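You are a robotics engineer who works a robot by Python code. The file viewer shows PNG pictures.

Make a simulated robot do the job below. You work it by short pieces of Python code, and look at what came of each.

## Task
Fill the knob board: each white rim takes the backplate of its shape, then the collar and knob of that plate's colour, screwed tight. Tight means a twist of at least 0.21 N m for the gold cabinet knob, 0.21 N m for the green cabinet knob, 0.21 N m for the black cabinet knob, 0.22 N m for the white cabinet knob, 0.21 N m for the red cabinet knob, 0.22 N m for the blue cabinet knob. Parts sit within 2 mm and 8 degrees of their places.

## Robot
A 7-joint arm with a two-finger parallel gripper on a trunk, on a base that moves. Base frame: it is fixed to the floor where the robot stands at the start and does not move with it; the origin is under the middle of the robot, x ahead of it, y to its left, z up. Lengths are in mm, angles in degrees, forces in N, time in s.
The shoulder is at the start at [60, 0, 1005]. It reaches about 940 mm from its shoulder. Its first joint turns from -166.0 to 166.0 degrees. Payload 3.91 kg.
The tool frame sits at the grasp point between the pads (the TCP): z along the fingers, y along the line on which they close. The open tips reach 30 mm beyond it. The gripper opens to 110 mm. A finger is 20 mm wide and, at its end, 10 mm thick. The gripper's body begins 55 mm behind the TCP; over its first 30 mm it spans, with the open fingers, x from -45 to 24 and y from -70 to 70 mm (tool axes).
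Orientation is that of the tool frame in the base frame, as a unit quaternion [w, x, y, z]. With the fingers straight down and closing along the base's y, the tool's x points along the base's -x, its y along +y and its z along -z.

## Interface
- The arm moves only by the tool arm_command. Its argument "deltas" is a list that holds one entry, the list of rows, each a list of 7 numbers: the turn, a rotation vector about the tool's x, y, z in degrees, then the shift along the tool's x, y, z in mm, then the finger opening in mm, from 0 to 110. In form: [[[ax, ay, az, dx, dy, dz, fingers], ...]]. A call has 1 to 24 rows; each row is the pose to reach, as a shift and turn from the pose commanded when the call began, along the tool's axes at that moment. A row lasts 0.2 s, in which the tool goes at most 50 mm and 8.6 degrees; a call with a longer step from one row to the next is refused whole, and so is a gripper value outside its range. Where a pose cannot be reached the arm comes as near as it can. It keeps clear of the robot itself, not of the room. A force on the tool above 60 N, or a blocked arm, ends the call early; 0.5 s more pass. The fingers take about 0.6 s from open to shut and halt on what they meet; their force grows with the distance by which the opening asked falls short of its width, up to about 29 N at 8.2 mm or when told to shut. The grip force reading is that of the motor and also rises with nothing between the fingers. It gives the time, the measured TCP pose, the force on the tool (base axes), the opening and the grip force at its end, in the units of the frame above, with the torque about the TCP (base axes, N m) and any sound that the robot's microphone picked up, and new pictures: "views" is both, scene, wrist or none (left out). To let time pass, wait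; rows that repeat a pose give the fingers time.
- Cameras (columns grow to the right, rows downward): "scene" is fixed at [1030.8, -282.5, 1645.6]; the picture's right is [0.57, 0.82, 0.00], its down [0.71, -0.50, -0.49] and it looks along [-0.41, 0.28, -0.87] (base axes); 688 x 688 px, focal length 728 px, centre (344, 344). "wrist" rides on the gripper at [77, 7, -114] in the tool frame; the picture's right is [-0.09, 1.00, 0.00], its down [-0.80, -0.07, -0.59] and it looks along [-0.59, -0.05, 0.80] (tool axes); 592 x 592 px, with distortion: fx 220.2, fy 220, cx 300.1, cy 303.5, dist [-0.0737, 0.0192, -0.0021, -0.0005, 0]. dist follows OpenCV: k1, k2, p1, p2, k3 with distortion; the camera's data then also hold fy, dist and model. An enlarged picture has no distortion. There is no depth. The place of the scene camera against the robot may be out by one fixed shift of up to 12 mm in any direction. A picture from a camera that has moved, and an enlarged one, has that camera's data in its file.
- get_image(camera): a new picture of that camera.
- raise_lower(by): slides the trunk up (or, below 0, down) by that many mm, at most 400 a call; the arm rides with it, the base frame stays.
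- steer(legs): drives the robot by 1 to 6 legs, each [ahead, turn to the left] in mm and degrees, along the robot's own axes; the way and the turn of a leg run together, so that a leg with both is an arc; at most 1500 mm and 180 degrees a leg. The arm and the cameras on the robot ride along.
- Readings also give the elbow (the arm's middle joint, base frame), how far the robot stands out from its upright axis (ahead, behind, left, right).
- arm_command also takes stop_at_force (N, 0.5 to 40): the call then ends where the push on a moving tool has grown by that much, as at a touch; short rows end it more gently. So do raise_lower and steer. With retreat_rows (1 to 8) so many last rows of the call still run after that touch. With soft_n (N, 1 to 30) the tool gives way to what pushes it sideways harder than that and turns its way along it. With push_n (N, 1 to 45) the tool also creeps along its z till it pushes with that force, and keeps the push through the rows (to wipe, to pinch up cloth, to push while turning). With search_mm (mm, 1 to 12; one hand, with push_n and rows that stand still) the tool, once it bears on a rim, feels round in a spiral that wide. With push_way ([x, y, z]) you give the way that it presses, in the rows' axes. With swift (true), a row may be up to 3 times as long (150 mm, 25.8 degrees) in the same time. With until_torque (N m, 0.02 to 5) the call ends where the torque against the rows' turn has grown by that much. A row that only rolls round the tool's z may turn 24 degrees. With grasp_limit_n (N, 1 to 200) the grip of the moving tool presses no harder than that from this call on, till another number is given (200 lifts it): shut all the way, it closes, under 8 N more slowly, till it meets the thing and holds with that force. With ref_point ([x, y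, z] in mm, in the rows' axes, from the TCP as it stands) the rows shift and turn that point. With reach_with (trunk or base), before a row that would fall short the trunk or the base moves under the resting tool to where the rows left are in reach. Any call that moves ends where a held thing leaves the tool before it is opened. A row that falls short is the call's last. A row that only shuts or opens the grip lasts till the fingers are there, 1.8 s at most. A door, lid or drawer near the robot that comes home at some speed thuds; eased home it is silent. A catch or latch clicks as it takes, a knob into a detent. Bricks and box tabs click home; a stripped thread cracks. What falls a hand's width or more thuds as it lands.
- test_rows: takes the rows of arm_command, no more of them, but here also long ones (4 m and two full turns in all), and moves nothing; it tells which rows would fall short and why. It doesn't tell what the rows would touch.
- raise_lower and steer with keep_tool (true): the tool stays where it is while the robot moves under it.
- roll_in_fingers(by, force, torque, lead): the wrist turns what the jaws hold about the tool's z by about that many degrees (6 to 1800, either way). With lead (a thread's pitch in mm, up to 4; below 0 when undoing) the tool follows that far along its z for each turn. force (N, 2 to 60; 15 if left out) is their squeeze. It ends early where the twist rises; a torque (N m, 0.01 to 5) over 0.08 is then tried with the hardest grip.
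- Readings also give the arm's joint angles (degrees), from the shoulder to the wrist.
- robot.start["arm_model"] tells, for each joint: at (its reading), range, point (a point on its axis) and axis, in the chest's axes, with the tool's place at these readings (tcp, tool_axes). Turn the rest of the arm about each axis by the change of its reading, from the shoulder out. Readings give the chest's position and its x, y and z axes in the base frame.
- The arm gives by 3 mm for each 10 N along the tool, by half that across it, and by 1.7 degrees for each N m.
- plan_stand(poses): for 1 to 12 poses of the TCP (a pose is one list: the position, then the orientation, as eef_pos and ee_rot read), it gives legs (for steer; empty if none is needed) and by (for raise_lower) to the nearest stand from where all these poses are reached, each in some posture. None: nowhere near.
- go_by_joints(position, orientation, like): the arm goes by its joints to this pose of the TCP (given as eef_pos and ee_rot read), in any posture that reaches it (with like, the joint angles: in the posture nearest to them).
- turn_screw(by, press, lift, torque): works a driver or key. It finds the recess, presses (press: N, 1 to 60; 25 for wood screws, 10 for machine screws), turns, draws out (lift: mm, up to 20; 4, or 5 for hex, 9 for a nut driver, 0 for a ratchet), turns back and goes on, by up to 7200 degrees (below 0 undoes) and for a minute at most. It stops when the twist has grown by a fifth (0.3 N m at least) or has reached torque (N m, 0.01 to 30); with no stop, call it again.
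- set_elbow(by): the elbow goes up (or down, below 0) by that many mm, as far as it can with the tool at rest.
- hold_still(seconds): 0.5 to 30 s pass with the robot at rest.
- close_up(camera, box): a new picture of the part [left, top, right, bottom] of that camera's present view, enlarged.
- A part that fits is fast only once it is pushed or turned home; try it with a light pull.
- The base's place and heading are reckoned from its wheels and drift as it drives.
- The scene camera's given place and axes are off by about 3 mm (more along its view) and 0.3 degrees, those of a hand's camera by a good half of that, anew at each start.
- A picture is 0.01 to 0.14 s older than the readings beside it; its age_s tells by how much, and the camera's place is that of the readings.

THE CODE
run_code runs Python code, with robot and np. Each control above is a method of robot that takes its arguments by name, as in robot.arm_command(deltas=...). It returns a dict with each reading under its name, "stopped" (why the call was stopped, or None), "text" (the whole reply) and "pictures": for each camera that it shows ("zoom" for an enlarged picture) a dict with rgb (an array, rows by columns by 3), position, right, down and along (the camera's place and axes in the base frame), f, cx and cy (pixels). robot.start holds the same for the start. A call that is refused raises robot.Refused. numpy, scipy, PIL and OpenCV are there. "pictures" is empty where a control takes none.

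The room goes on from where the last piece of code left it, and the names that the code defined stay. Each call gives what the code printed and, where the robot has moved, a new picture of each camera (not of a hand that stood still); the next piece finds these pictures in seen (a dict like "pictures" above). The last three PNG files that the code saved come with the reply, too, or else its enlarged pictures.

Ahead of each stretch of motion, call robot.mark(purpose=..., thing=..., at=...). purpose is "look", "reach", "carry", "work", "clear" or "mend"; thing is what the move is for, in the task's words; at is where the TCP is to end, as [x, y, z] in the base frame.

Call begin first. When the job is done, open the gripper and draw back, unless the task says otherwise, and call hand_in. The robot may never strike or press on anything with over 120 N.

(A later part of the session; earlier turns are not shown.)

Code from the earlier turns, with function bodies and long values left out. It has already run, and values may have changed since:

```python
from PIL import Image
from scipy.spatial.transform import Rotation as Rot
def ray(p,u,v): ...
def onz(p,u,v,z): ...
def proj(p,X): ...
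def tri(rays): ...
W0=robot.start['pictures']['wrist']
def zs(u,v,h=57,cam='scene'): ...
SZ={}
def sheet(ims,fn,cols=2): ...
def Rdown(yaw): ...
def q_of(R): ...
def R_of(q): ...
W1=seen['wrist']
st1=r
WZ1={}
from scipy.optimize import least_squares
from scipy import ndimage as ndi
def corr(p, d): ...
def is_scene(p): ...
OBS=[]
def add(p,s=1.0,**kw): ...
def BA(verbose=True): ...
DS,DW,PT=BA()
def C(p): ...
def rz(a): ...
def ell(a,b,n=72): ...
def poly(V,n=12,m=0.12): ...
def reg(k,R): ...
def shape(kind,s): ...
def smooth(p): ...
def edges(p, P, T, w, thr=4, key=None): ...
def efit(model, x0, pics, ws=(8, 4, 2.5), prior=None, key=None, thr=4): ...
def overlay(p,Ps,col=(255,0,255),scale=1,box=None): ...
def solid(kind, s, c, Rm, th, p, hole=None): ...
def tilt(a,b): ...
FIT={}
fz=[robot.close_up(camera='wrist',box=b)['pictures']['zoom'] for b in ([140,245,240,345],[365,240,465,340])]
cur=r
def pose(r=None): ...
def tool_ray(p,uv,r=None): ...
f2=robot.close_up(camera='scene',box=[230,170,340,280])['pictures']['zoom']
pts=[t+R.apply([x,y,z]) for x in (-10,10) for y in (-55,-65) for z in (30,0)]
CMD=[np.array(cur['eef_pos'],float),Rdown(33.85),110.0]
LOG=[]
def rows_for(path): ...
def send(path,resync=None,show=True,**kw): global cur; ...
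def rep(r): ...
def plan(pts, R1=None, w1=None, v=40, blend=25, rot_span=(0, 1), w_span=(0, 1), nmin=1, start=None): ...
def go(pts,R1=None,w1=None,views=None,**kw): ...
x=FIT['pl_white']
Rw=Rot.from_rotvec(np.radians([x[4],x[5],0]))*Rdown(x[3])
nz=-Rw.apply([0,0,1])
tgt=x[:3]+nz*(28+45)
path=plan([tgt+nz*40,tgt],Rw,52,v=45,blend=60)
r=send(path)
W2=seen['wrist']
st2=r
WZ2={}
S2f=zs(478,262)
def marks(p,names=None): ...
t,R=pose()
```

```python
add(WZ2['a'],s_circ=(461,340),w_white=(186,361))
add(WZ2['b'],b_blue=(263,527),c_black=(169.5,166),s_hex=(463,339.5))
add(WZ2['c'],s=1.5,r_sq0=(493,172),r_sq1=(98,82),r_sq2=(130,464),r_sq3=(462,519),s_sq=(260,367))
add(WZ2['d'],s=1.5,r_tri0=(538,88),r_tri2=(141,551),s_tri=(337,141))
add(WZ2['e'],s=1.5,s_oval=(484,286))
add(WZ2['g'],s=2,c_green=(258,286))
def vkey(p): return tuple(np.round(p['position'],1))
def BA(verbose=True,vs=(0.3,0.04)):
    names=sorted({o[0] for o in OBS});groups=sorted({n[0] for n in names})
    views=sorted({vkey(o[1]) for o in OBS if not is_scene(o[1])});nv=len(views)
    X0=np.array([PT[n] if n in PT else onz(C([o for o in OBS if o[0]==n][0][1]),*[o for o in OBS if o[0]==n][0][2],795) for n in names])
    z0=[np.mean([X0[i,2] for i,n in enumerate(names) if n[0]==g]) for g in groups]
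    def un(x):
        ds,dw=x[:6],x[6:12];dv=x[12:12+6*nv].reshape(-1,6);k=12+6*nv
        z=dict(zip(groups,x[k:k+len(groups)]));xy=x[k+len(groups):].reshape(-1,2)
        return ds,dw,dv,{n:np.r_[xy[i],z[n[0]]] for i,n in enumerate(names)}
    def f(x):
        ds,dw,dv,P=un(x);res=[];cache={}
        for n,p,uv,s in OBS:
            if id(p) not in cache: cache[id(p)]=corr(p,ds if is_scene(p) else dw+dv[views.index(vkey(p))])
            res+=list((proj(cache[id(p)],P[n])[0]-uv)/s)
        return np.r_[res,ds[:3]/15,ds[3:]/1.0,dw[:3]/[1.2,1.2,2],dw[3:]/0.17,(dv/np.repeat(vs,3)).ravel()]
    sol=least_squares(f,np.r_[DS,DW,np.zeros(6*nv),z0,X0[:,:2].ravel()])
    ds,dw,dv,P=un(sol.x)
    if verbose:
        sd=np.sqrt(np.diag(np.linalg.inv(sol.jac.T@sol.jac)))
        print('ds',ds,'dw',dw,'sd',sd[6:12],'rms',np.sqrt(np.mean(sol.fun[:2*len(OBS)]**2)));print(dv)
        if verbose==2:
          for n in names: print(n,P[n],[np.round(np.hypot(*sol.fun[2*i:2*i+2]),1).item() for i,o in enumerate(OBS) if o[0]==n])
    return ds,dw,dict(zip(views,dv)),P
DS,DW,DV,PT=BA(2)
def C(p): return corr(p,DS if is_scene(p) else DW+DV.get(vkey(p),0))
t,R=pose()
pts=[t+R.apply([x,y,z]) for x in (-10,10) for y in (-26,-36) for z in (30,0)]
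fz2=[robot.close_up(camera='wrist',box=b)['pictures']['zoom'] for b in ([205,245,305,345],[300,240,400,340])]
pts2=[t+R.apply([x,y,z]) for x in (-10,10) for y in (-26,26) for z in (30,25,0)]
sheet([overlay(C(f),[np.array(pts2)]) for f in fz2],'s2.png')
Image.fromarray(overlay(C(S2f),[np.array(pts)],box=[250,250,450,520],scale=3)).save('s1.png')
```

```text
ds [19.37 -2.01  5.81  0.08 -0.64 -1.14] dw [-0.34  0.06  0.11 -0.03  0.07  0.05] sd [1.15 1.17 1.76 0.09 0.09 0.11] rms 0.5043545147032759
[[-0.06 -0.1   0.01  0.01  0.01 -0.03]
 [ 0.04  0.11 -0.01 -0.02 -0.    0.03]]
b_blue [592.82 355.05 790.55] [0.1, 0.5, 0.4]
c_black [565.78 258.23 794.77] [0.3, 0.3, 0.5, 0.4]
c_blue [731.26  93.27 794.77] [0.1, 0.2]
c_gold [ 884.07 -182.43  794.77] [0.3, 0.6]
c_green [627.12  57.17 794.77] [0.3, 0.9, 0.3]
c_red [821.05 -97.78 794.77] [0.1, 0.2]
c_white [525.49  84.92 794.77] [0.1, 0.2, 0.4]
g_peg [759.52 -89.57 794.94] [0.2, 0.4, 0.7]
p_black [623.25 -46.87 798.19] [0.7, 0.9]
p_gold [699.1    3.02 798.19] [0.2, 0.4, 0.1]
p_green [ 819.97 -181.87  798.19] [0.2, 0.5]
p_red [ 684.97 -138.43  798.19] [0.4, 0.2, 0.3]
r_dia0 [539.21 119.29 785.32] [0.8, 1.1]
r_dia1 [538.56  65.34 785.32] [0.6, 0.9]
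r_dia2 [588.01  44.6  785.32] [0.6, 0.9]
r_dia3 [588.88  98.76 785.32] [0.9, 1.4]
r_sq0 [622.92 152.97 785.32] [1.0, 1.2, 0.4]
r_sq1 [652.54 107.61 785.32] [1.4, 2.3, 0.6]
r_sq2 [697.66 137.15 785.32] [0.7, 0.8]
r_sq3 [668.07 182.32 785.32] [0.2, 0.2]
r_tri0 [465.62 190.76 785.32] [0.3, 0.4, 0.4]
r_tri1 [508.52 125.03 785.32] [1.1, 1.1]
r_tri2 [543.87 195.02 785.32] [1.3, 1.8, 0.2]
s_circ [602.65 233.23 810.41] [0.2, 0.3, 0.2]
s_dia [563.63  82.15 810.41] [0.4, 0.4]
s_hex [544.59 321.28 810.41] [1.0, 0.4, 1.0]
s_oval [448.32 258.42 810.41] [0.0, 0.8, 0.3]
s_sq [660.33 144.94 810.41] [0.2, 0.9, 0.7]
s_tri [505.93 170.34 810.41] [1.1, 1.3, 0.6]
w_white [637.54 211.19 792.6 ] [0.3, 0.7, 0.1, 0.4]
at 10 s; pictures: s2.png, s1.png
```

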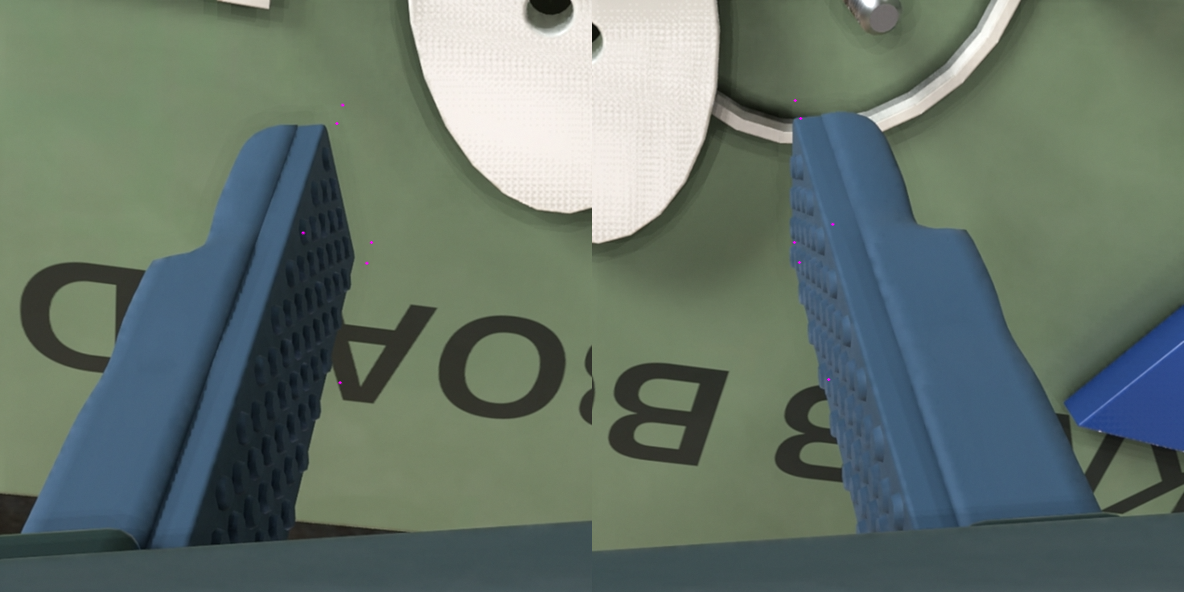

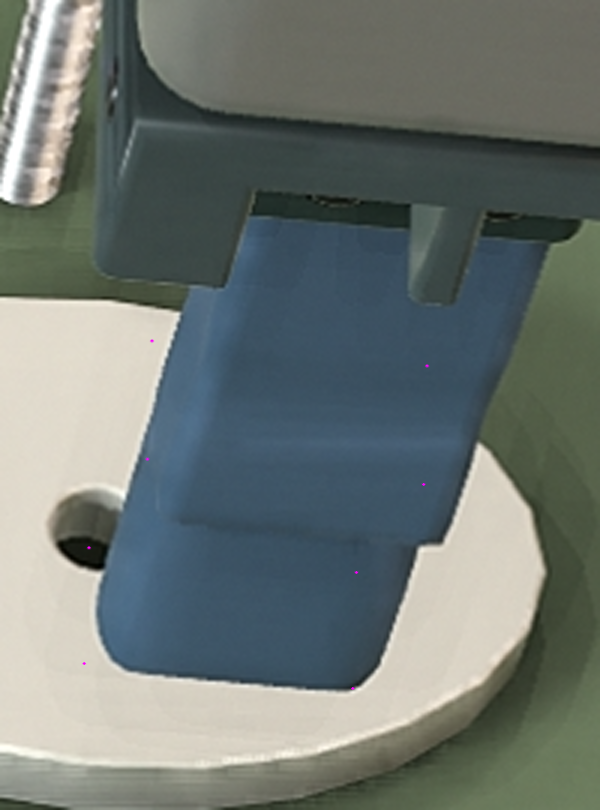

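```python
def camray(p,uv):
    return np.array([(uv[0]-p['cx'])/p['f'],(uv[1]-p['cy'])/p['f'],1.0])
Rtc=(Rdown(0).inv().as_matrix()@np.stack([W0['right'],W0['down'],W0['along']],1))  # camera axes in tool axes
Rtc=Rtc@Rot.from_rotvec(np.radians(DW[3:])).as_matrix()
obsF=[(fz[0],(479,150),+1,-1,109.9),(fz[0],(522,275),-1,-1,109.9),(fz[1],(63,108),1,1,109.9),(fz[1],(46,238),-1,1,109.9),
      (fz2[0],(324,125),1,-1,52.1),(fz2[0],(354,258),-1,-1,52.1),(fz2[1],(203,119),1,1,52.1),(fz2[1],(201,250),-1,1,52.1)]
def f(x):
    res=[]
    for p,uv,sx,sy,w in obsF:
        X=Rtc.T@(x[:3]+np.array([sx*x[3],sy*(w/2+x[4]),0]))
        res+=list((X[:2]/X[2]-camray(p,uv)[:2])*p['f'])
    return res
s=least_squares(f,[-77,-7,144,10,0]);print(s.x,s.fun)
TIPC=s.x[:3]
for p,st in ((W0,robot.start),(W1,st1),(W2,st2)):
    t,R=pose(st);q=C(p);Rc=np.stack([q['right'],q['down'],q['along']],1)
    print(R.inv().apply(q['position']+Rc@Rtc.T@TIPC-t), Rot.from_matrix(R.inv().as_matrix()@Rc@Rtc.T).as_rotvec(degrees=True))
```

```text
[-78.32  -8.26 142.28   9.49   0.85] [ 0.21 -0.67 -0.88 -2.69 -0.18  0.71  0.03  1.88  0.71 -0.54 -0.65 -2.97 -0.2   0.21  0.9   3.94]
[-1.5  -1.11 28.44] [-0.  0.  0.]
[-2.42 -1.03 27.79] [ 0.08 -0.08 -0.11]
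[-0.79 -1.26 27.65] [ 0.02 -0.05  0.07]
at 10 s; pictures: none, as the robot has not moved
```

```python
Rtc_nom=(Rdown(0).inv().as_matrix()@np.stack([W0['right'],W0['down'],W0['along']],1));CAMN=np.array([77,7.5,-114.3]);ZT=29.0
def tool(p):
    R=Rot.from_matrix(np.stack([p['right'],p['down'],p['along']],1)@Rtc_nom.T);return np.array(p['position'])-R.apply(CAMN),R
DW0=Rtc_nom.T@(-TIPC+[0,0,ZT]-CAMN);print(DW0)
def BA(verbose=True,vs=(0.25,0.04)):
    names=sorted({o[0] for o in OBS});groups=sorted({n[0] for n in names})
    views=sorted({vkey(o[1]) for o in OBS if not is_scene(o[1])});nv=len(views)
    X0=np.array([PT[n] if n in PT else onz(C([o for o in OBS if o[0]==n][0][1]),*[o for o in OBS if o[0]==n][0][2],795) for n in names])
    z0=[np.mean([X0[i,2] for i,n in enumerate(names) if n[0]==g]) for g in groups]
    def un(x):
        ds,dw=x[:6],x[6:12];dv=x[12:12+6*nv].reshape(-1,6);k=12+6*nv
        z=dict(zip(groups,x[k:k+len(groups)]));xy=x[k+len(groups):].reshape(-1,2)
        return ds,dw,dv,{n:np.r_[xy[i],z[n[0]]] for i,n in enumerate(names)}
    def f(x):
        ds,dw,dv,P=un(x);res=[];cache={}
        for n,p,uv,s in OBS:
            if id(p) not in cache: cache[id(p)]=corr(p,ds if is_scene(p) else dw+dv[views.index(vkey(p))])
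            res+=list((proj(cache[id(p)],P[n])[0]-uv)/s)
        return np.r_[res,ds[:3]/15,ds[3:]/1.0,(dw[:3]-DW0)/0.4,dw[3:]/0.17,(dv/np.repeat(vs,3)).ravel()]
    sol=least_squares(f,np.r_[DS,DW,np.zeros(6*nv),z0,X0[:,:2].ravel()])
    ds,dw,dv,P=un(sol.x)
    if verbose:
        sd=np.sqrt(np.diag(np.linalg.inv(sol.jac.T@sol.jac)))
        print('ds',ds,'dw',dw,'sd',sd[6:12],'rms',np.sqrt(np.mean(sol.fun[:2*len(OBS)]**2)));print(dv)
        if verbose==2:
          for n in names: print(n,P[n],[np.round(np.hypot(*sol.fun[2*i:2*i+2]),1).item() for i,o in enumerate(OBS) if o[0]==n])
    return ds,dw,dict(zip(views,dv)),P
DS,DW,DV,PT=BA(1)
print({n:PT[n] for n in ('w_white','s_circ','s_oval','r_sq0','c_white','b_blue')})
pics=[C(SZ['circ']),C(WZ2['a']),C(WZ1['c'])]
m=lambda x,p:solid('ell',x[8:],np.r_[x[:3]],tilt(x[4],x[5])@rz(x[3]),x[6],p,hole=x[7])
x=FIT['pl_white'].copy();x[:3]=PT['w_white']
x,e,cnt=efit(m,x,pics,ws=(6,4,2.5),prior=[2,2,1,5,3,3,1,0.5,3,3]);FIT['pl_white']=x;print(x,e,cnt)
sheet([overlay(p,[m(x,p)[0]]) for p in pics[:2]],'s1.png')
t,R=tool(W2);print('plate in tool',R.inv().apply(x[:3]-t),'stud',R.inv().apply(PT['s_circ']-t),'off',t-CMD[0],(R*CMD[1].inv()).as_rotvec(degrees=True))
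```

```text
[ 0.64 -1.72  0.  ]
ds [18.4  -3.03  8.01  0.07 -0.65 -1.12] dw [ 0.59 -1.69  0.02 -0.01  0.05  0.05] sd [0.4  0.4  0.4  0.08 0.08 0.11] rms 0.507962207987822
[[-0.07 -0.1   0.02  0.02  0.   -0.03]
 [ 0.06  0.11 -0.01 -0.02  0.    0.03]]
{'w_white': array([635.72, 210.71, 791.91]), 's_circ': array([600.87, 232.73, 809.71]), 's_oval': array([446.72, 257.91, 809.71]), 'r_sq0': array([621.11, 152.54, 784.66]), 'c_white': array([523.76,  84.59, 794.14]), 'b_blue': array([591.07, 354.41, 789.8 ])}
[635.81 211.05 791.33  50.4    2.95   4.32   7.13   3.52  34.81  20.9 ] 0.3549304791520984 [95, 95, 80]
plate in tool [ 5.09  0.01 69.85] stud [10.77 42.16 55.04] off [ 0.78  1.08 -1.02] [-0.01 -0.08  0.1 ]
at 10 s; pictures: s1.png
```

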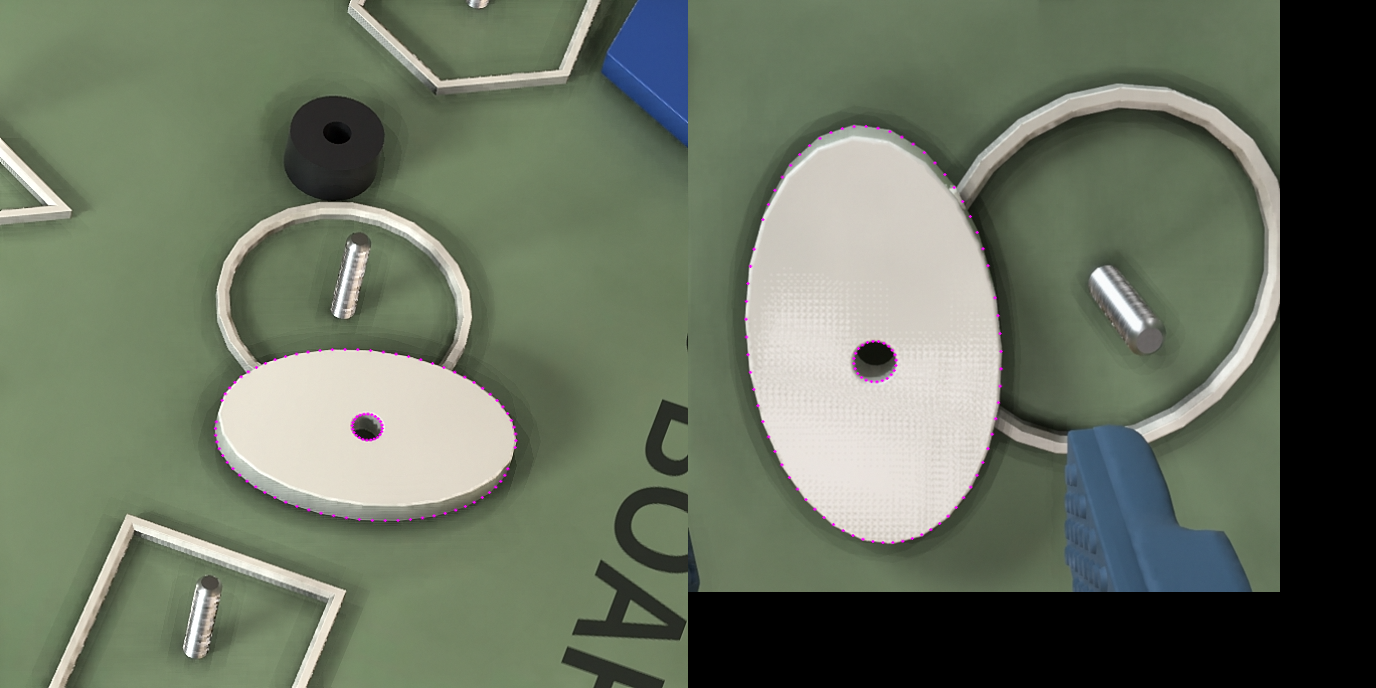

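```python
def sync(p=None):
    p=p or robot.get_image(camera='wrist')['pictures']['wrist']
    t,R=tool(p);d=t-CMD[0];dr=(R*CMD[1].inv()).as_rotvec(degrees=True);CMD[0]=t;CMD[1]=R
    print('sync',t,'d',d,'dR',dr);return p
sync(W2)
x=FIT['pl_white'];Rw=Rot.from_rotvec(np.radians([x[4],x[5],0]))*Rdown(x[3]);nz=-Rw.apply([0,0,1])
g=x[:3]+nz*24.5
r=go([g+nz*25,g],Rw,48.5,v=12,blend=10,w_span=(0,0.3),rot_span=(0,0.5),stop_at_force=6)
W3=sync()
z=zs(300,285,60,'wrist');zz=zs(470,270)
sheet([z['rgb'],zz['rgb']],'s1.png')
```

```text
sync [643.97 211.6  860.89] d [ 0.78  1.08 -1.02] dR [-0.01 -0.08  0.1 ]
t 12.5 pos [637.3, 209.1, 815.3] d [-0.35 -0.69 -0.43] dR [ 0.13  0.17 -0.15] F [0.5, -0.3, -0.2] T [0.02, -0.03, 0.0] w 47.9 g 0.1 j [-8.4, 39.1, 8.5, 104.3, 0.1, 37.5, -1.4] stop None
    ["joints allow a turn about the tool's z of: [220.0, -220.0]"]
sync [638.22 209.46 816.64] d [ 0.56 -0.33  0.91] dR [ 0.14  0.19 -0.09]
at 13 s; pictures: scene, wrist, s1.png
```

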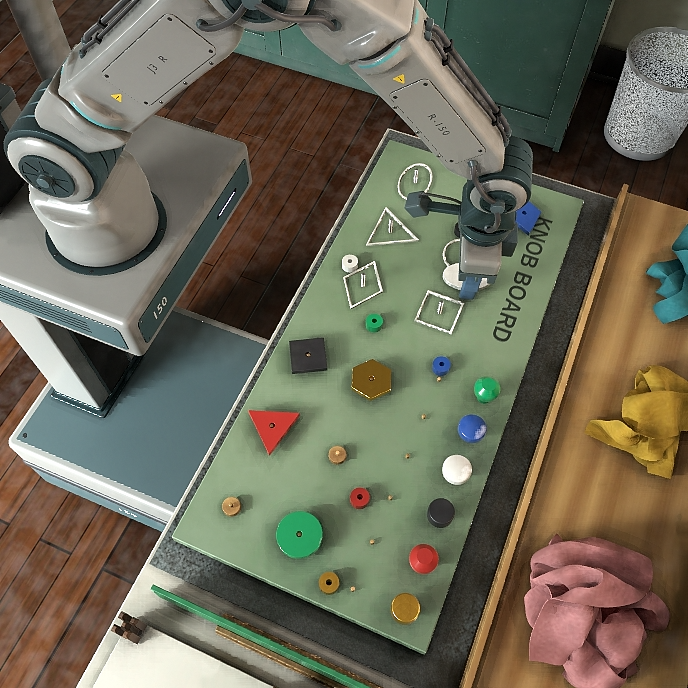

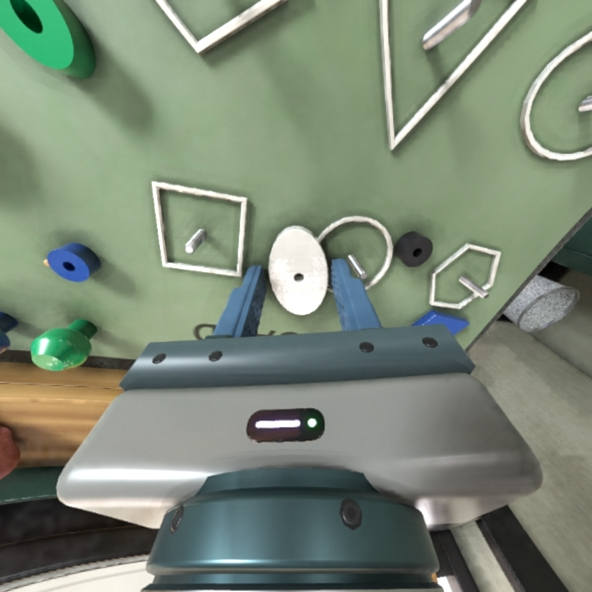

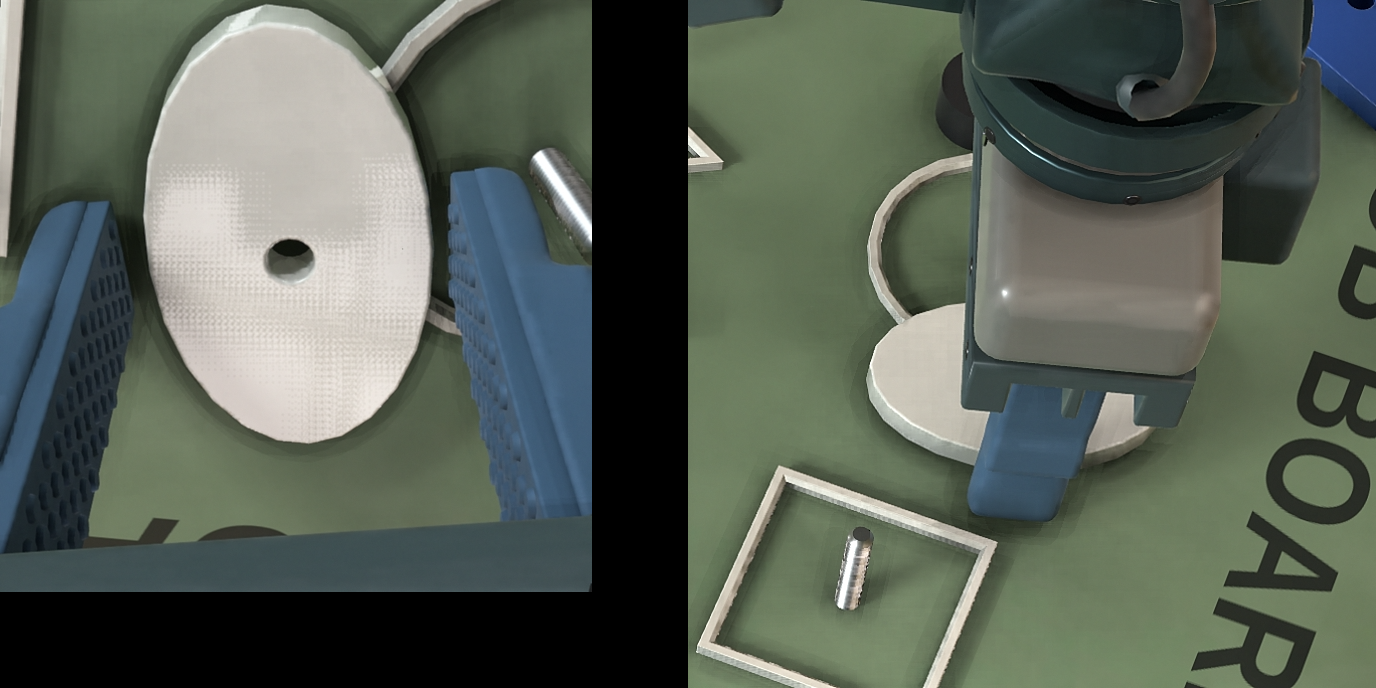

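```python
KIND=dict(oval='ell',tri='tri',dia='dia',sq='sq',hex='hex',circ='circ')
def rimpts(kind,s,c,ang,p,wall=2.4):
    P,T=shape(kind,s);N=np.c_[T[:,1],-T[:,0],0*T[:,0]];N/=np.linalg.norm(N,axis=1)[:,None]
    Rm=rz(ang);P2=np.r_[P,P-N*wall]@Rm.T+c;N2=np.r_[N,-N]@Rm.T;T2=np.r_[T,T]@Rm.T
    v=p['position']-P2;ok=(np.sum(N2*v,1)/np.linalg.norm(v,axis=1)<-0.03)&((P2-p['position'])@p['along']>20)
    return P2,T2,ok
views={'oval':[SZ['oval'],WZ1['a'],WZ2['e']],'tri':[SZ['tri'],WZ1['a'],WZ2['d']],'dia':[SZ['dia'],WZ1['b'],WZ2['h']],'sq':[SZ['sq'],WZ1['b'],WZ2['c']],'hex':[SZ['hex'],WZ1['c'],WZ2['b']],'circ':[SZ['circ'],WZ1['c'],WZ2['a']]}
bright=lambda pr:pr[...,0]*0.5+pr[...,2]*0.5
RIM={};ims=[]
for n in KIND:
    s0=FIT['rim_'+n][4:].copy();
    if n=='tri': s0[0]=45.4
    pics=[C(p) for p in views[n]]
    m=lambda x,p:rimpts(KIND[n],x[5:],x[:3],x[3],p,x[4])
    x,e,cnt=efit(m,[*PT['s_'+n][:2],784.6,FIT['rim_'+n][3],2.4,*s0],pics,ws=(4,2.5,2.5),prior=[2,2,1,3,1]+[2]*len(s0),key=bright,thr=12);RIM[n]=x;print(n,x,round(e,2),cnt,x[:2]-PT['s_'+n][:2])
    o=m(x,pics[2]);ims.append(overlay(pics[2],[o[0][o[2]]]))
sheet(ims,'s1.png',3)
```

```text
oval [447.19 257.6  784.66 123.64   3.09  39.05  24.69] 0.41 [70, 70, 70] [ 0.47 -0.31]
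tri [505.01 169.42 784.77  33.14   3.1   46.02] 0.12 [36, 36, 28] [ 0.77 -0.51]
dia [561.92  82.09 784.79 123.66   2.05  43.9   30.49] 0.23 [46, 48, 5] [0.06 0.25]
sq [658.52 144.69 783.58 168.14   3.52  38.9 ] 0.27 [48, 33, 48] [0.05 0.15]
hex [543.5  320.82 784.64 123.18   2.44  33.42] 0.25 [60, 72, 72] [0.6  0.17]
circ [600.93 232.73 784.87   0.     2.04  30.52] 0.37 [33, 35, 22] [0.07 0.  ]
at 13 s; pictures: s1.png
```

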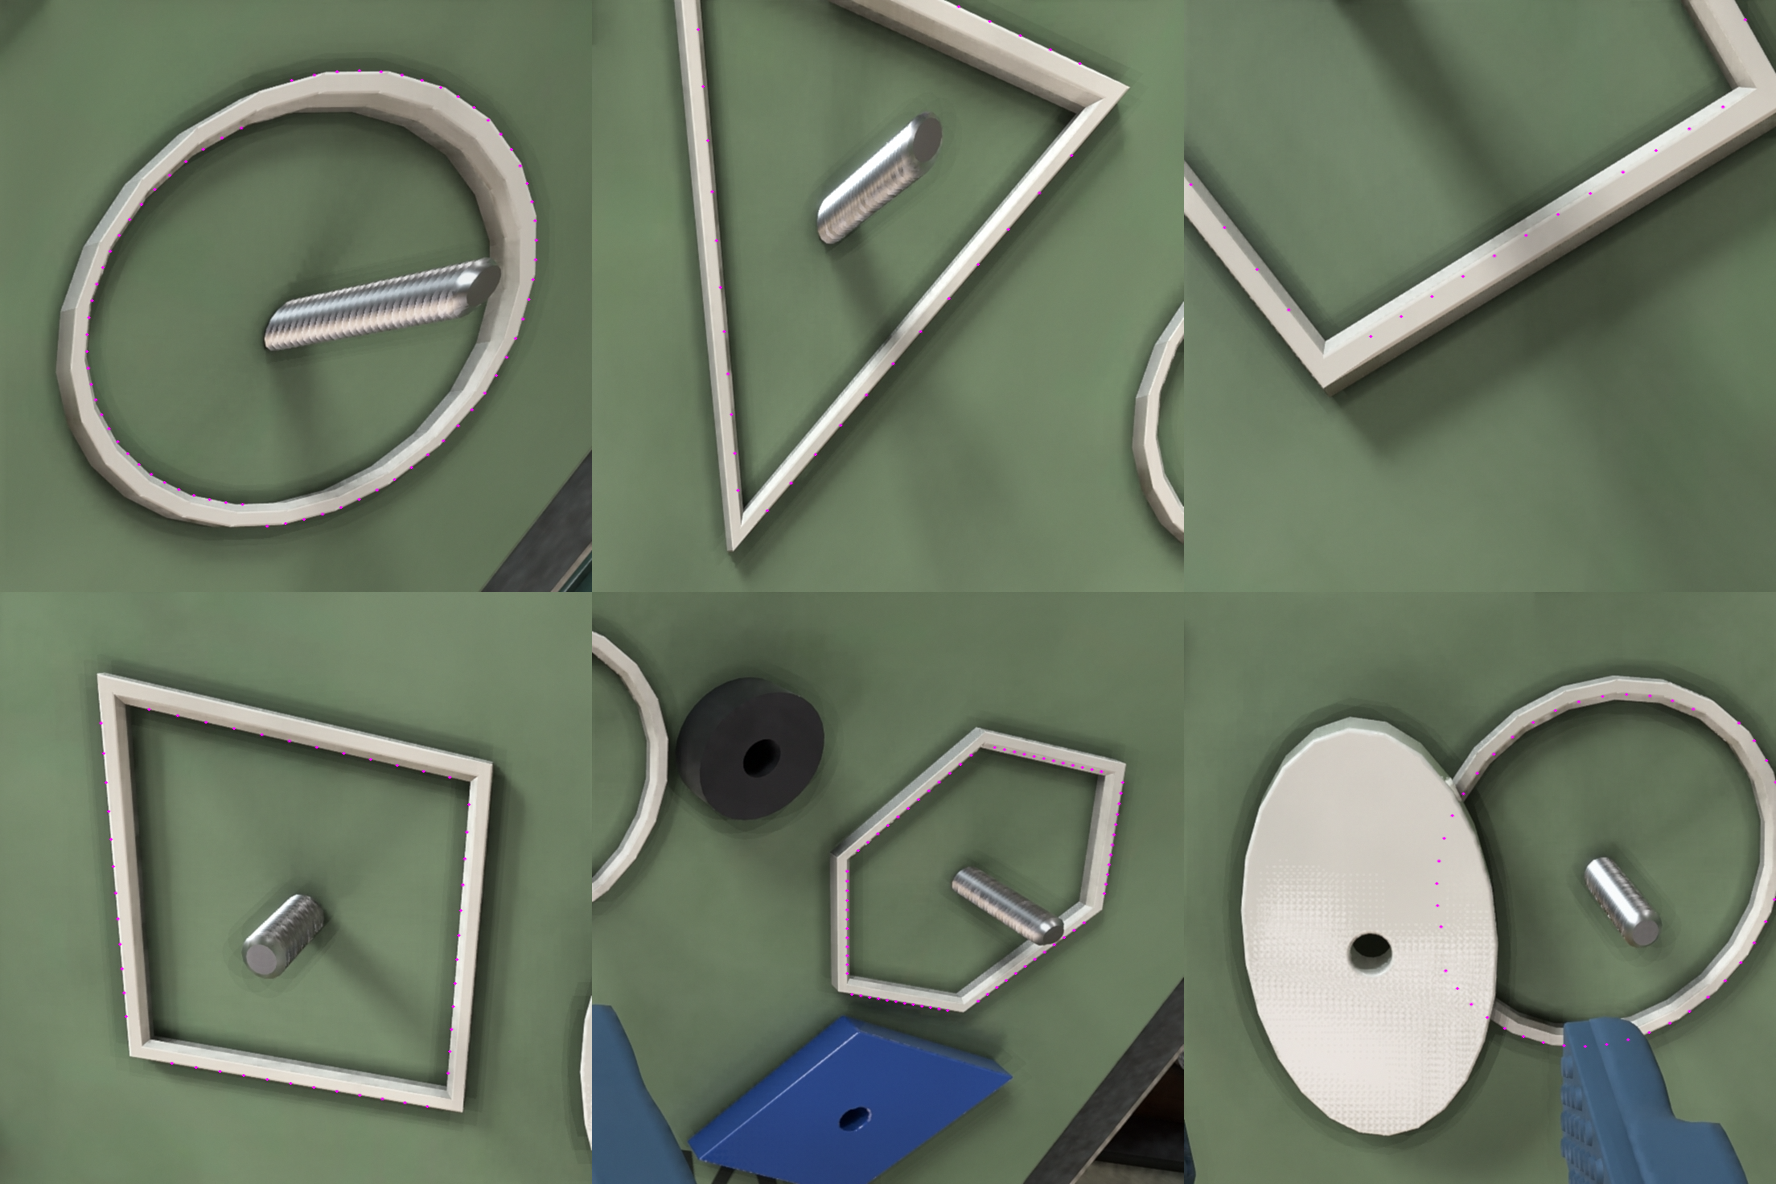

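```python
def zat(X,half=49,cam='wrist',ref=None):
    ref=ref or robot.get_image(camera=cam)['pictures'][cam]
    u,v=proj(C(ref),X)[0];N=ref['rgb'].shape[0]
    u=int(np.clip(u,half,N-half));v=int(np.clip(v,half,N-half))
    return zs(u,v,half,cam)
def ring(c,r,n=24,Rm=np.eye(3)): return ell(r,r,n)[0]@Rm.T+np.array(c)
def crop(p,X,Ps,h=50,scale=3):
    u,v=proj(p,X)[0];N=p['rgb'].shape[0];u=int(np.clip(u,h,N-h));v=int(np.clip(v,h,N-h))
    return overlay(p,Ps,box=[u-h,v-h,u+h,v+h],scale=scale),(u-h,v-h)
ims=[];WZ3={}
for n in ('s_sq','s_circ','s_hex','s_tri','c_black','w_white','c_blue'):
    z=zat(PT[n],ref=W3);WZ3[n]=z;q=C(z);im,o=crop(q,PT[n],[ring(PT[n],2.0 if n[0]=='s' else 3.5),PT[n][None]]);ims.append(im);print(n,proj(q,PT[n]),o)
sheet(ims,'s1.png',4)
```

```text
s_sq [[305.88 304.84]] (255, 254)
s_circ [[290.21 304.3 ]] (240, 254)
s_hex [[290.37 298.68]] (240, 248)
s_tri [[286.46  35.77]] (236, 0)
c_black [[291.44 306.82]] (241, 256)
w_white [[299.32 301.36]] (249, 251)
c_blue [[294.34 299.23]] (244, 249)
at 13 s; pictures: s1.png
```

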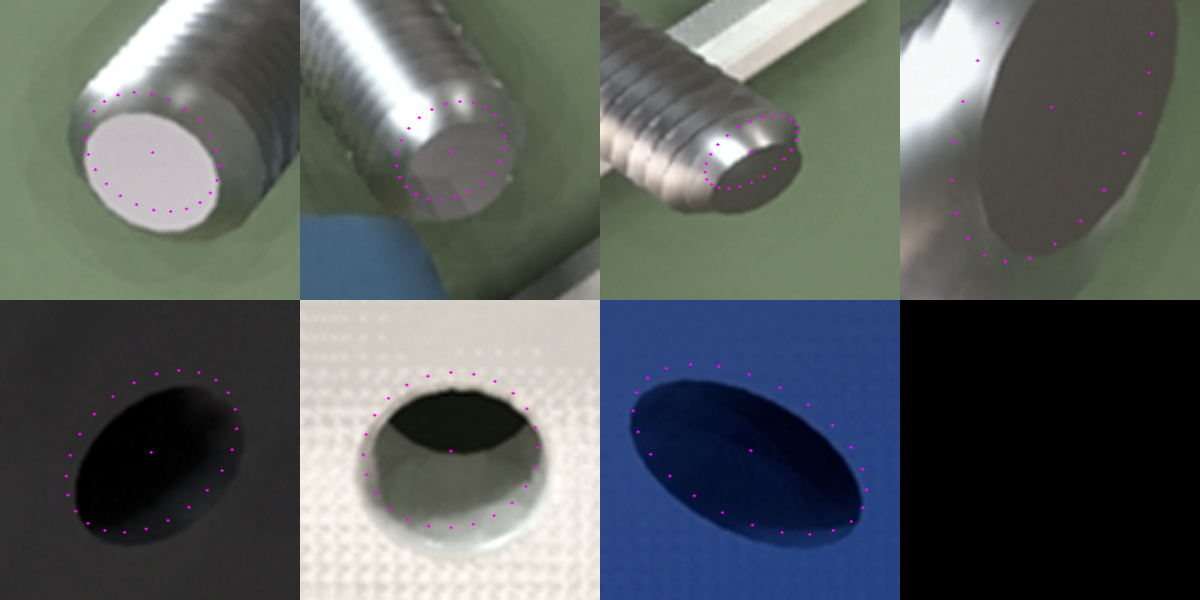

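```python
def findring(q,X,r,search=14,Rm=np.eye(3),rs=(1.0,)):
    im=smooth(q);best=None
    gx=ndi.sobel(im,1)/8;gy=ndi.sobel(im,0)/8
    for k in rs:
        P=ring(X,r*k,48,Rm);uv=proj(q,P);t=np.roll(uv,-1,0)-np.roll(uv,1,0);t/=np.linalg.norm(t,axis=1)[:,None];n=np.c_[t[:,1],-t[:,0]]
        def sc(D):
            G=uv[None]+D[:,None]-0.5;cs=[G[...,1],G[...,0]]
            g=np.sqrt(sum((ndi.map_coordinates(gx[...,c],cs,order=1)*n[:,0]+ndi.map_coordinates(gy[...,c],cs,order=1)*n[:,1])**2 for c in range(3)))
            return np.mean(np.log1p(g/2),1)
        a_=np.arange(-search,search+.1,1.0);D=np.stack(np.meshgrid(a_,a_),-1).reshape(-1,2);d=D[np.argmax(sc(D))]
        a_=np.arange(-1,1.01,0.2);D=d+np.stack(np.meshgrid(a_,a_),-1).reshape(-1,2);s=sc(D);d=D[np.argmax(s)]
        if best is None or s.max()>best[0]: best=(s.max(),d,k)
    return proj(q,X)[0]+best[1],best[0],best[2]
RAD=dict(s=2.0,c=3.45,p=3.7,b=3.7,w=3.7)
def observe(names,ref=None,cam='wrist',addobs=True,fn='s1.png',search=14):
    ref=ref or robot.get_image(camera=cam)['pictures'][cam];ims=[];out={}
    for n in names:
        z=zat(PT[n],ref=ref,cam=cam,half=49 if cam=='wrist' else 57);q=C(z);uv,s,k=findring(q,PT[n],RAD[n[0]],search,rs=(0.94,1,1.06))
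        X=onz(q,*uv,PT[n][2]);out[n]=X;print(n,'px',uv-proj(q,PT[n])[0],'mm',X-PT[n],'score',round(s,2),k)
        ims.append(crop(q,X,[ring(X,RAD[n[0]]*k),X[None]],h=50,scale=2)[0])
        if addobs: OBS.append((n,z,uv,1.0))
    if fn: sheet(ims,fn,6)
    return out
o=observe(['s_sq','s_circ','s_hex','c_black','w_white','c_blue'],W3)
DS,DW,DV,PT=BA(1,vs=(0.45,0.07))
print({n:PT[n] for n in ('w_white','s_circ','s_oval','r_sq0','c_white','b_blue')})
def Tv(p):
    # tool pose as tied to the board by the fit
    q=C(p);Rc=np.stack([q['right'],q['down'],q['along']],1);Rm=Rtc_nom@Rot.from_rotvec(np.radians(DW[3:])).as_matrix()
    R=Rot.from_matrix(Rc@Rm.T);return q['position']-R.apply(CAMN+Rtc_nom@DW[:3]),R
t,R=Tv(W3);print(t,R.inv().apply(PT['w_white']-t))
```

```text
s_sq px [-0.2  6.8] mm [0.63 0.33 0.  ] score 4.62 1
s_circ px [2.6 7.2] mm [0.32 0.96 0.  ] score 3.09 1
s_hex px [1.8 9. ] mm [0.29 1.9  0.  ] score 4.03 1
c_black px [2.4 5.2] mm [0.11 0.88 0.  ] score 3.27 1
w_white px [2.4 5.2] mm [0.3  0.71 0.  ] score 4.25 0.94
c_blue px [-1.4  4.8] mm [0.75 0.06 0.  ] score 4.15 1
ds [17.61 -2.84  8.63  0.11 -0.59 -1.09] dw [ 0.63 -1.72 -0.01 -0.03  0.07  0.09] sd [0.4  0.4  0.4  0.09 0.1  0.12] rms 0.5039332380610522
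[[-0.02 -0.06  0.02  0.02 -0.   -0.01]
 [-0.08 -0.32  0.13  0.02  0.01 -0.05]
 [ 0.08  0.38 -0.16 -0.05  0.    0.08]]
{'w_white': array([635.7 , 211.04, 792.23]), 's_circ': array([600.94, 232.97, 810.26]), 's_oval': array([446.92, 258.32, 810.26]), 'r_sq0': array([621.09, 152.87, 785.08]), 'c_white': array([523.74,  85.05, 794.49]), 'b_blue': array([591.27, 354.63, 790.45])}
[638.08 209.28 816.32] [-0.05  0.67 24.26]
at 13 s; pictures: s1.png
```

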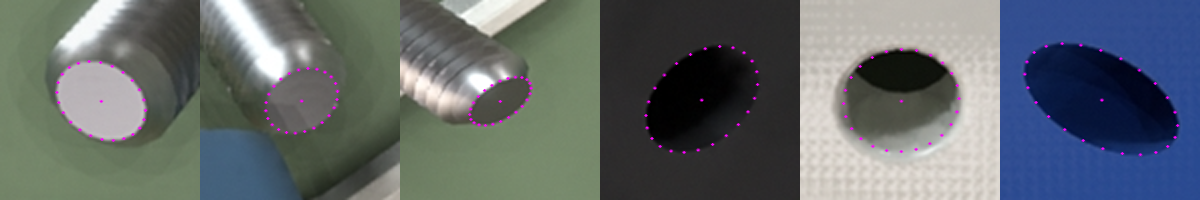

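```python
def grip(w=0,**kw): return send([(CMD[0].copy(),CMD[1],w)],**kw)
def tcam(p):
    # the picture's camera expressed in the tool frame
    q=dict(p);Rm=Rtc_nom@Rot.from_rotvec(np.radians(DW[3:])).as_matrix()
    q['position']=CAMN+Rtc_nom@DW[:3];q['right'],q['down'],q['along']=Rm.T;return q
FL=np.diag([-1.,1,-1])  # part frame (z up) in tool frame
def inhand(kind,s,ang,z=24.5,th=7.3,hole=3.65,half=62,fn='s1.png',xy=(0,0),tl=3.0):
    zp=zs(298,277,half,'wrist');q=tcam(zp)
    def m(x,p):
        Rm=tilt(x[4],x[5])@FL@rz(x[3]);P,T=solid(kind,s,np.r_[x[:3]],Rm,th,p,hole=hole)
        return P,T,~((np.abs(P[:,0])<13)&(np.abs(P[:,1])>12))
    x,e,cnt=efit(m,[*xy,z,ang,0,0],[q],ws=(12,8,4,2.5),prior=[3,3,1.5,5,tl,tl])
    o=m(x,q);Image.fromarray(overlay(q,[o[0][o[2]]])).save(fn);print('in hand',x,round(e,2),cnt);return x
r=grip(0)
x=inhand('ell',[34.85,20.95],0)
```

```text
t 13.4 pos [637.4, 209.2, 815.1] d [-0.82 -0.26 -1.54] dR [-0.01 -0.01 -0.05] F [0.2, -0.2, -0.4] T [-0.02, 0.02, 0.0] w 40.7 g 29.2 j [-8.4, 39.1, 8.5, 104.3, 0.1, 37.5, -1.4] stop None
    ['mean force: [-0.3, -0.21, 0.32]', "joints allow a turn about the tool's z of: [220.0, -220.0]"]
in hand [-0.34 -0.13 24.25 -0.12  0.53  0.17] 0.36 [78]
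at 13 s; pictures: scene, wrist, s1.png
```

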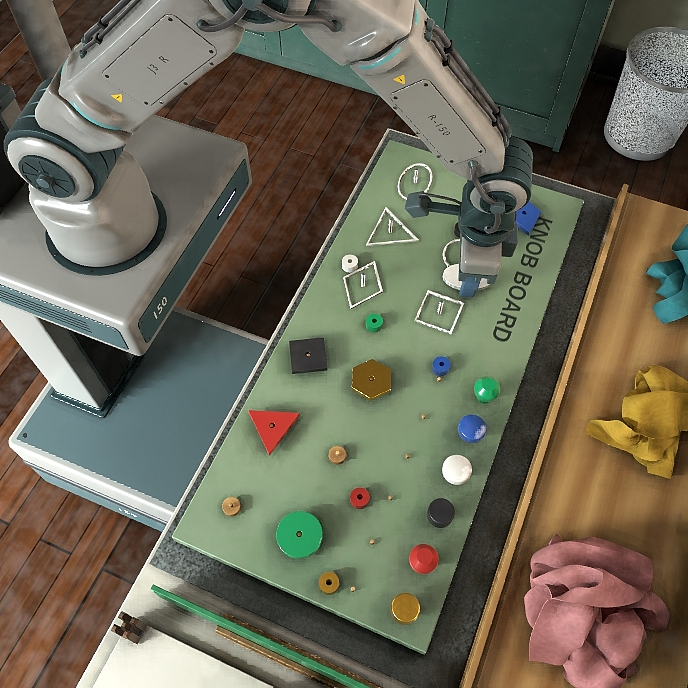

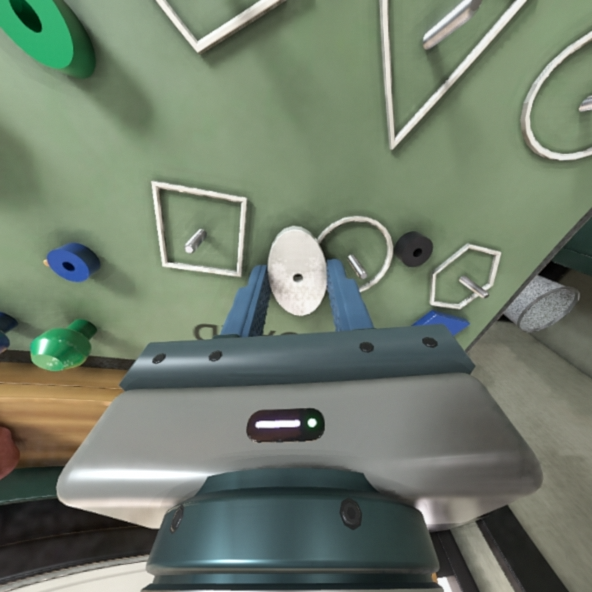

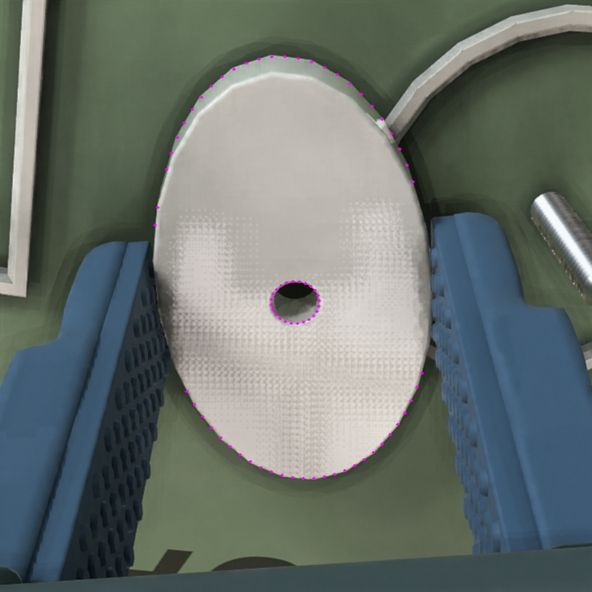

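```python
AX=123.15
def place_pose(x,stud,ang,ztop,usetilt=False):
    # tool pose that puts the held part's top centre over the stud at height ztop, its axis at ang
    Rp=(tilt(x[4],x[5]) if usetilt else np.eye(3))@FL@rz(x[3]);R=Rot.from_matrix(rz(ang)@Rp.T)
    return np.r_[stud[:2],ztop]-R.apply(x[:3]),R
CMD[0],CMD[1]=Tv(W3);H=x
p,R=place_pose(H,PT['s_oval'],AX,PT['s_oval'][2]+3+7.3)
robot.mark(purpose='carry',thing='white backplate',at=list(p-[0,0,30]))
r=go([CMD[0]+nz*52,p+[0,0,24],p],R,v=35,blend=22,rot_span=(0.15,0.9))
W4=sync()
o=observe(['s_tri','s_hex','s_circ','c_black','b_blue'],W4,fn='s2.png')
H=inhand('ell',[34.85,20.95],0)
```

```text
t 16.6 pos [445.2, 257.9, 843.2] d [-1.79 -0.06 -1.61] dR [ 0.2  -0.11  0.11] F [0.8, 0.1, 0.4] T [-0.01, 0.02, -0.03] w 40.7 g 29.1 j [-21.3, 32.6, 23.3, 114.0, -20.7, 37.2, -31.4] stop None
    ["joints allow a turn about the tool's z of: [270.0, -180.0]"]
sync [446.48 258.28 845.51] d [-0.51  0.32  0.69] dR [ 0.04 -0.06 -0.02]
s_tri px [ 2.4 -9.4] mm [ 0.05 -0.62  0.  ] score 2.95 1
s_hex px [-5.6  1.8] mm [0.66 0.69 0.  ] score 3.71 1
s_circ px [-10.2  -5.4] mm [0.75 0.   0.  ] score 5.03 1
c_black px [-3.2 -0.4] mm [0.35 0.14 0.  ] score 3.7 1
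b_blue px [-2.6 -0.6] mm [0.37 0.07 0.  ] score 4.41 0.94
in hand [-0.35  0.09 24.39  0.13  2.13  0.03] 0.31 [76]
at 17 s; pictures: scene, wrist, s2.png, s1.png
```

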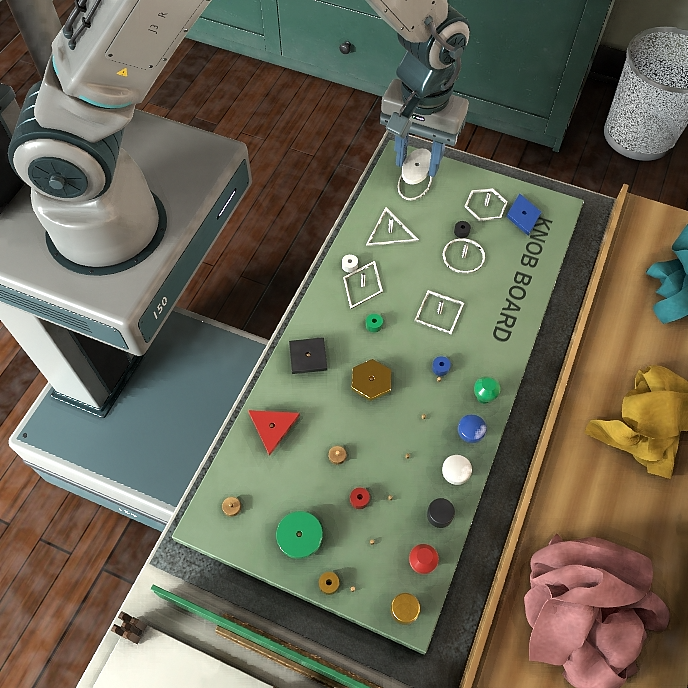

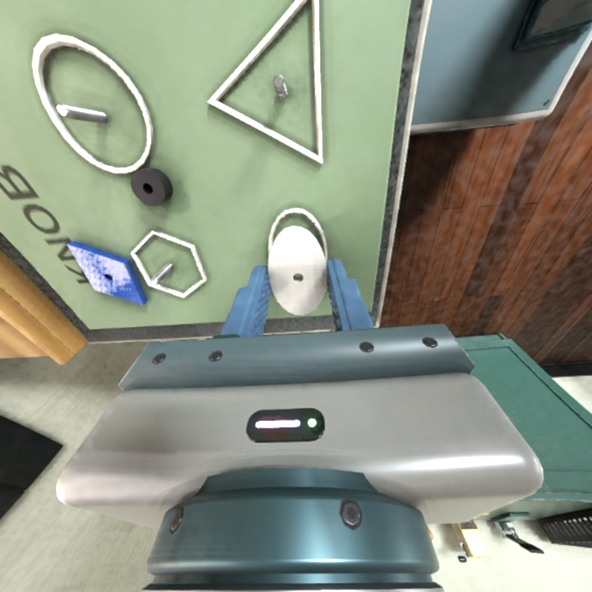

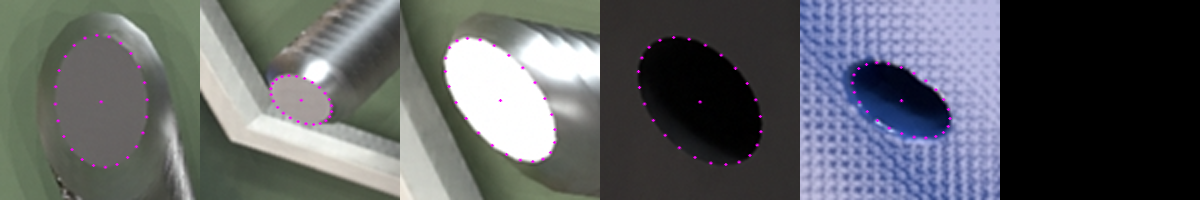

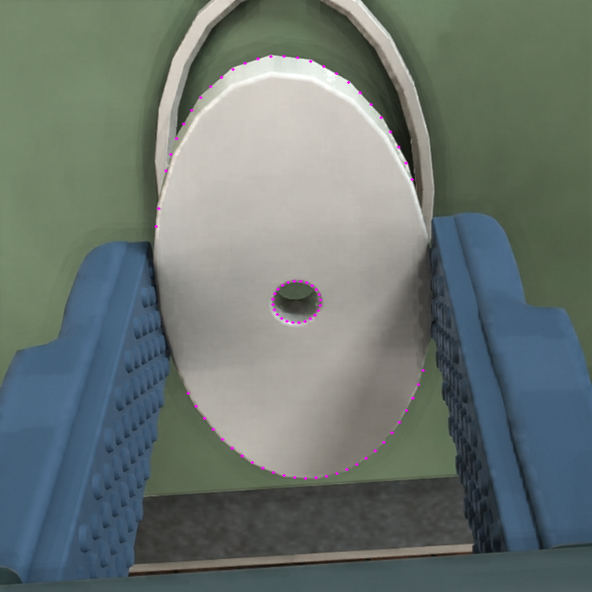

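```python
DS,DW,DV,PT=BA(1,vs=(0.4,0.07))
H=inhand('ell',[34.85,20.95],0,tl=0.5)
t,R=Tv(W4);hc=t+R.apply(H[:3]);print('hole',hc,'stud',PT['s_oval'],hc-PT['s_oval'])
z=zat(hc,57,'scene');q=C(z)
m=lambda x,p:solid('ell',[34.85,20.95],x[:3],rz(x[3]),7.3,p,hole=3.65)
uv,s,k=findring(q,hc,3.65,8);print(onz(q,*uv,hc[2])-hc,s)
Image.fromarray(overlay(q,[m(np.r_[hc,AX],q)[0],ring(PT['s_oval'],2)],box=[200,200,500,560],scale=2)).save('s1.png')
```

```text
ds [17.8  -3.53  8.79  0.08 -0.61 -1.1 ] dw [ 0.57 -1.73 -0.02 -0.01  0.08  0.08] sd [0.32 0.35 0.38 0.08 0.08 0.11] rms 0.5341969919549717
[[-0.06 -0.27  0.49  0.    0.02 -0.02]
 [ 0.01 -0.01  0.02  0.01 -0.01 -0.01]
 [-0.08 -0.21 -0.13  0.02  0.01 -0.03]
 [ 0.05  0.46 -0.39 -0.04  0.    0.08]]
in hand [-0.3   0.08 24.42  0.14  2.04  0.03] 0.32 [76]
hole [446.25 258.58 820.53] stud [446.99 257.99 810.72] [-0.75  0.59  9.8 ]
[0.08 0.13 0.  ] 4.664583343296815
at 17 s; pictures: s1.png
```

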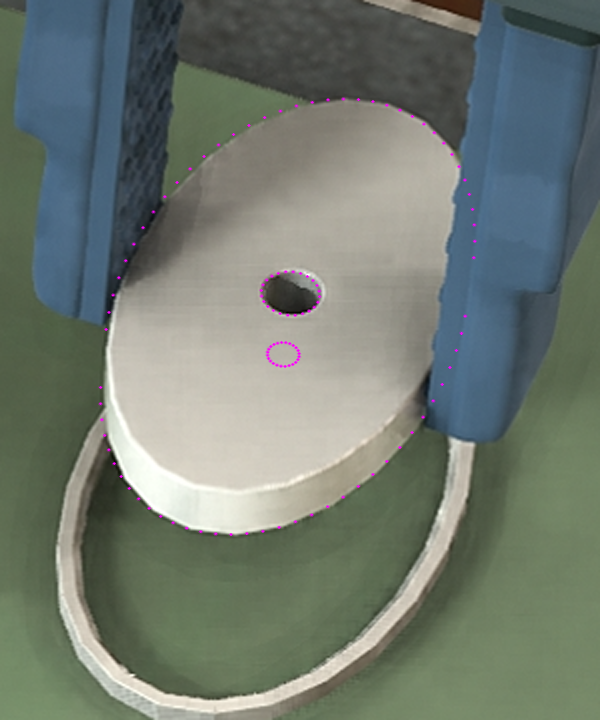

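```python
CMD[0],CMD[1]=Tv(W4);print(PT['b_blue'],PT['r_sq0'],PT['c_black'])
ZP=PT['b_blue'][2]
p,R=place_pose(H,PT['s_oval'],AX,ZP)
r=go([np.r_[p[:2],CMD[0][2]-1.5],p],R,v=5,blend=1,rot_span=(0,0.3),stop_at_force=5)
W5=sync()
H2=inhand('ell',[34.85,20.95],0,tl=0.5)
z=zat(PT['s_oval']-[0,0,15],57,'scene');Image.fromarray(z['rgb']).save('s2.png')
```

```text
[591.13 354.32 790.58] [621.   152.71 785.46] [564.02 257.85 794.81]
t 17.9 pos [447.2, 258.8, 840.6] d [0. 0. 0.] dR [0. 0. 0.] F [1.0, 0.7, 0.5] T [-0.01, -0.02, 0.01] w 40.7 g 29.3 j [-21.4, 33.0, 23.0, 114.2, -20.9, 36.7, -31.3] stop stopped in row 4: the force on the tool changed by as much as was asked; the commanded pose now lies on the row's line, as far along as the tool got
    ["joints allow a turn about the tool's z of: [270.0, -180.0]", "stopped in row 4: the force on the tool changed by as much as was asked; the commanded pose now lies on the row's line, as far along as the tool got"]
sync [448.6  257.08 843.11] d [ 1.4  -1.72  2.51] dR [-0.06  0.03 -0.12]
in hand [-0.32  0.08 24.44  0.13  2.01  0.02] 0.35 [77]
at 18 s; pictures: scene, wrist, s1.png, s2.png
```

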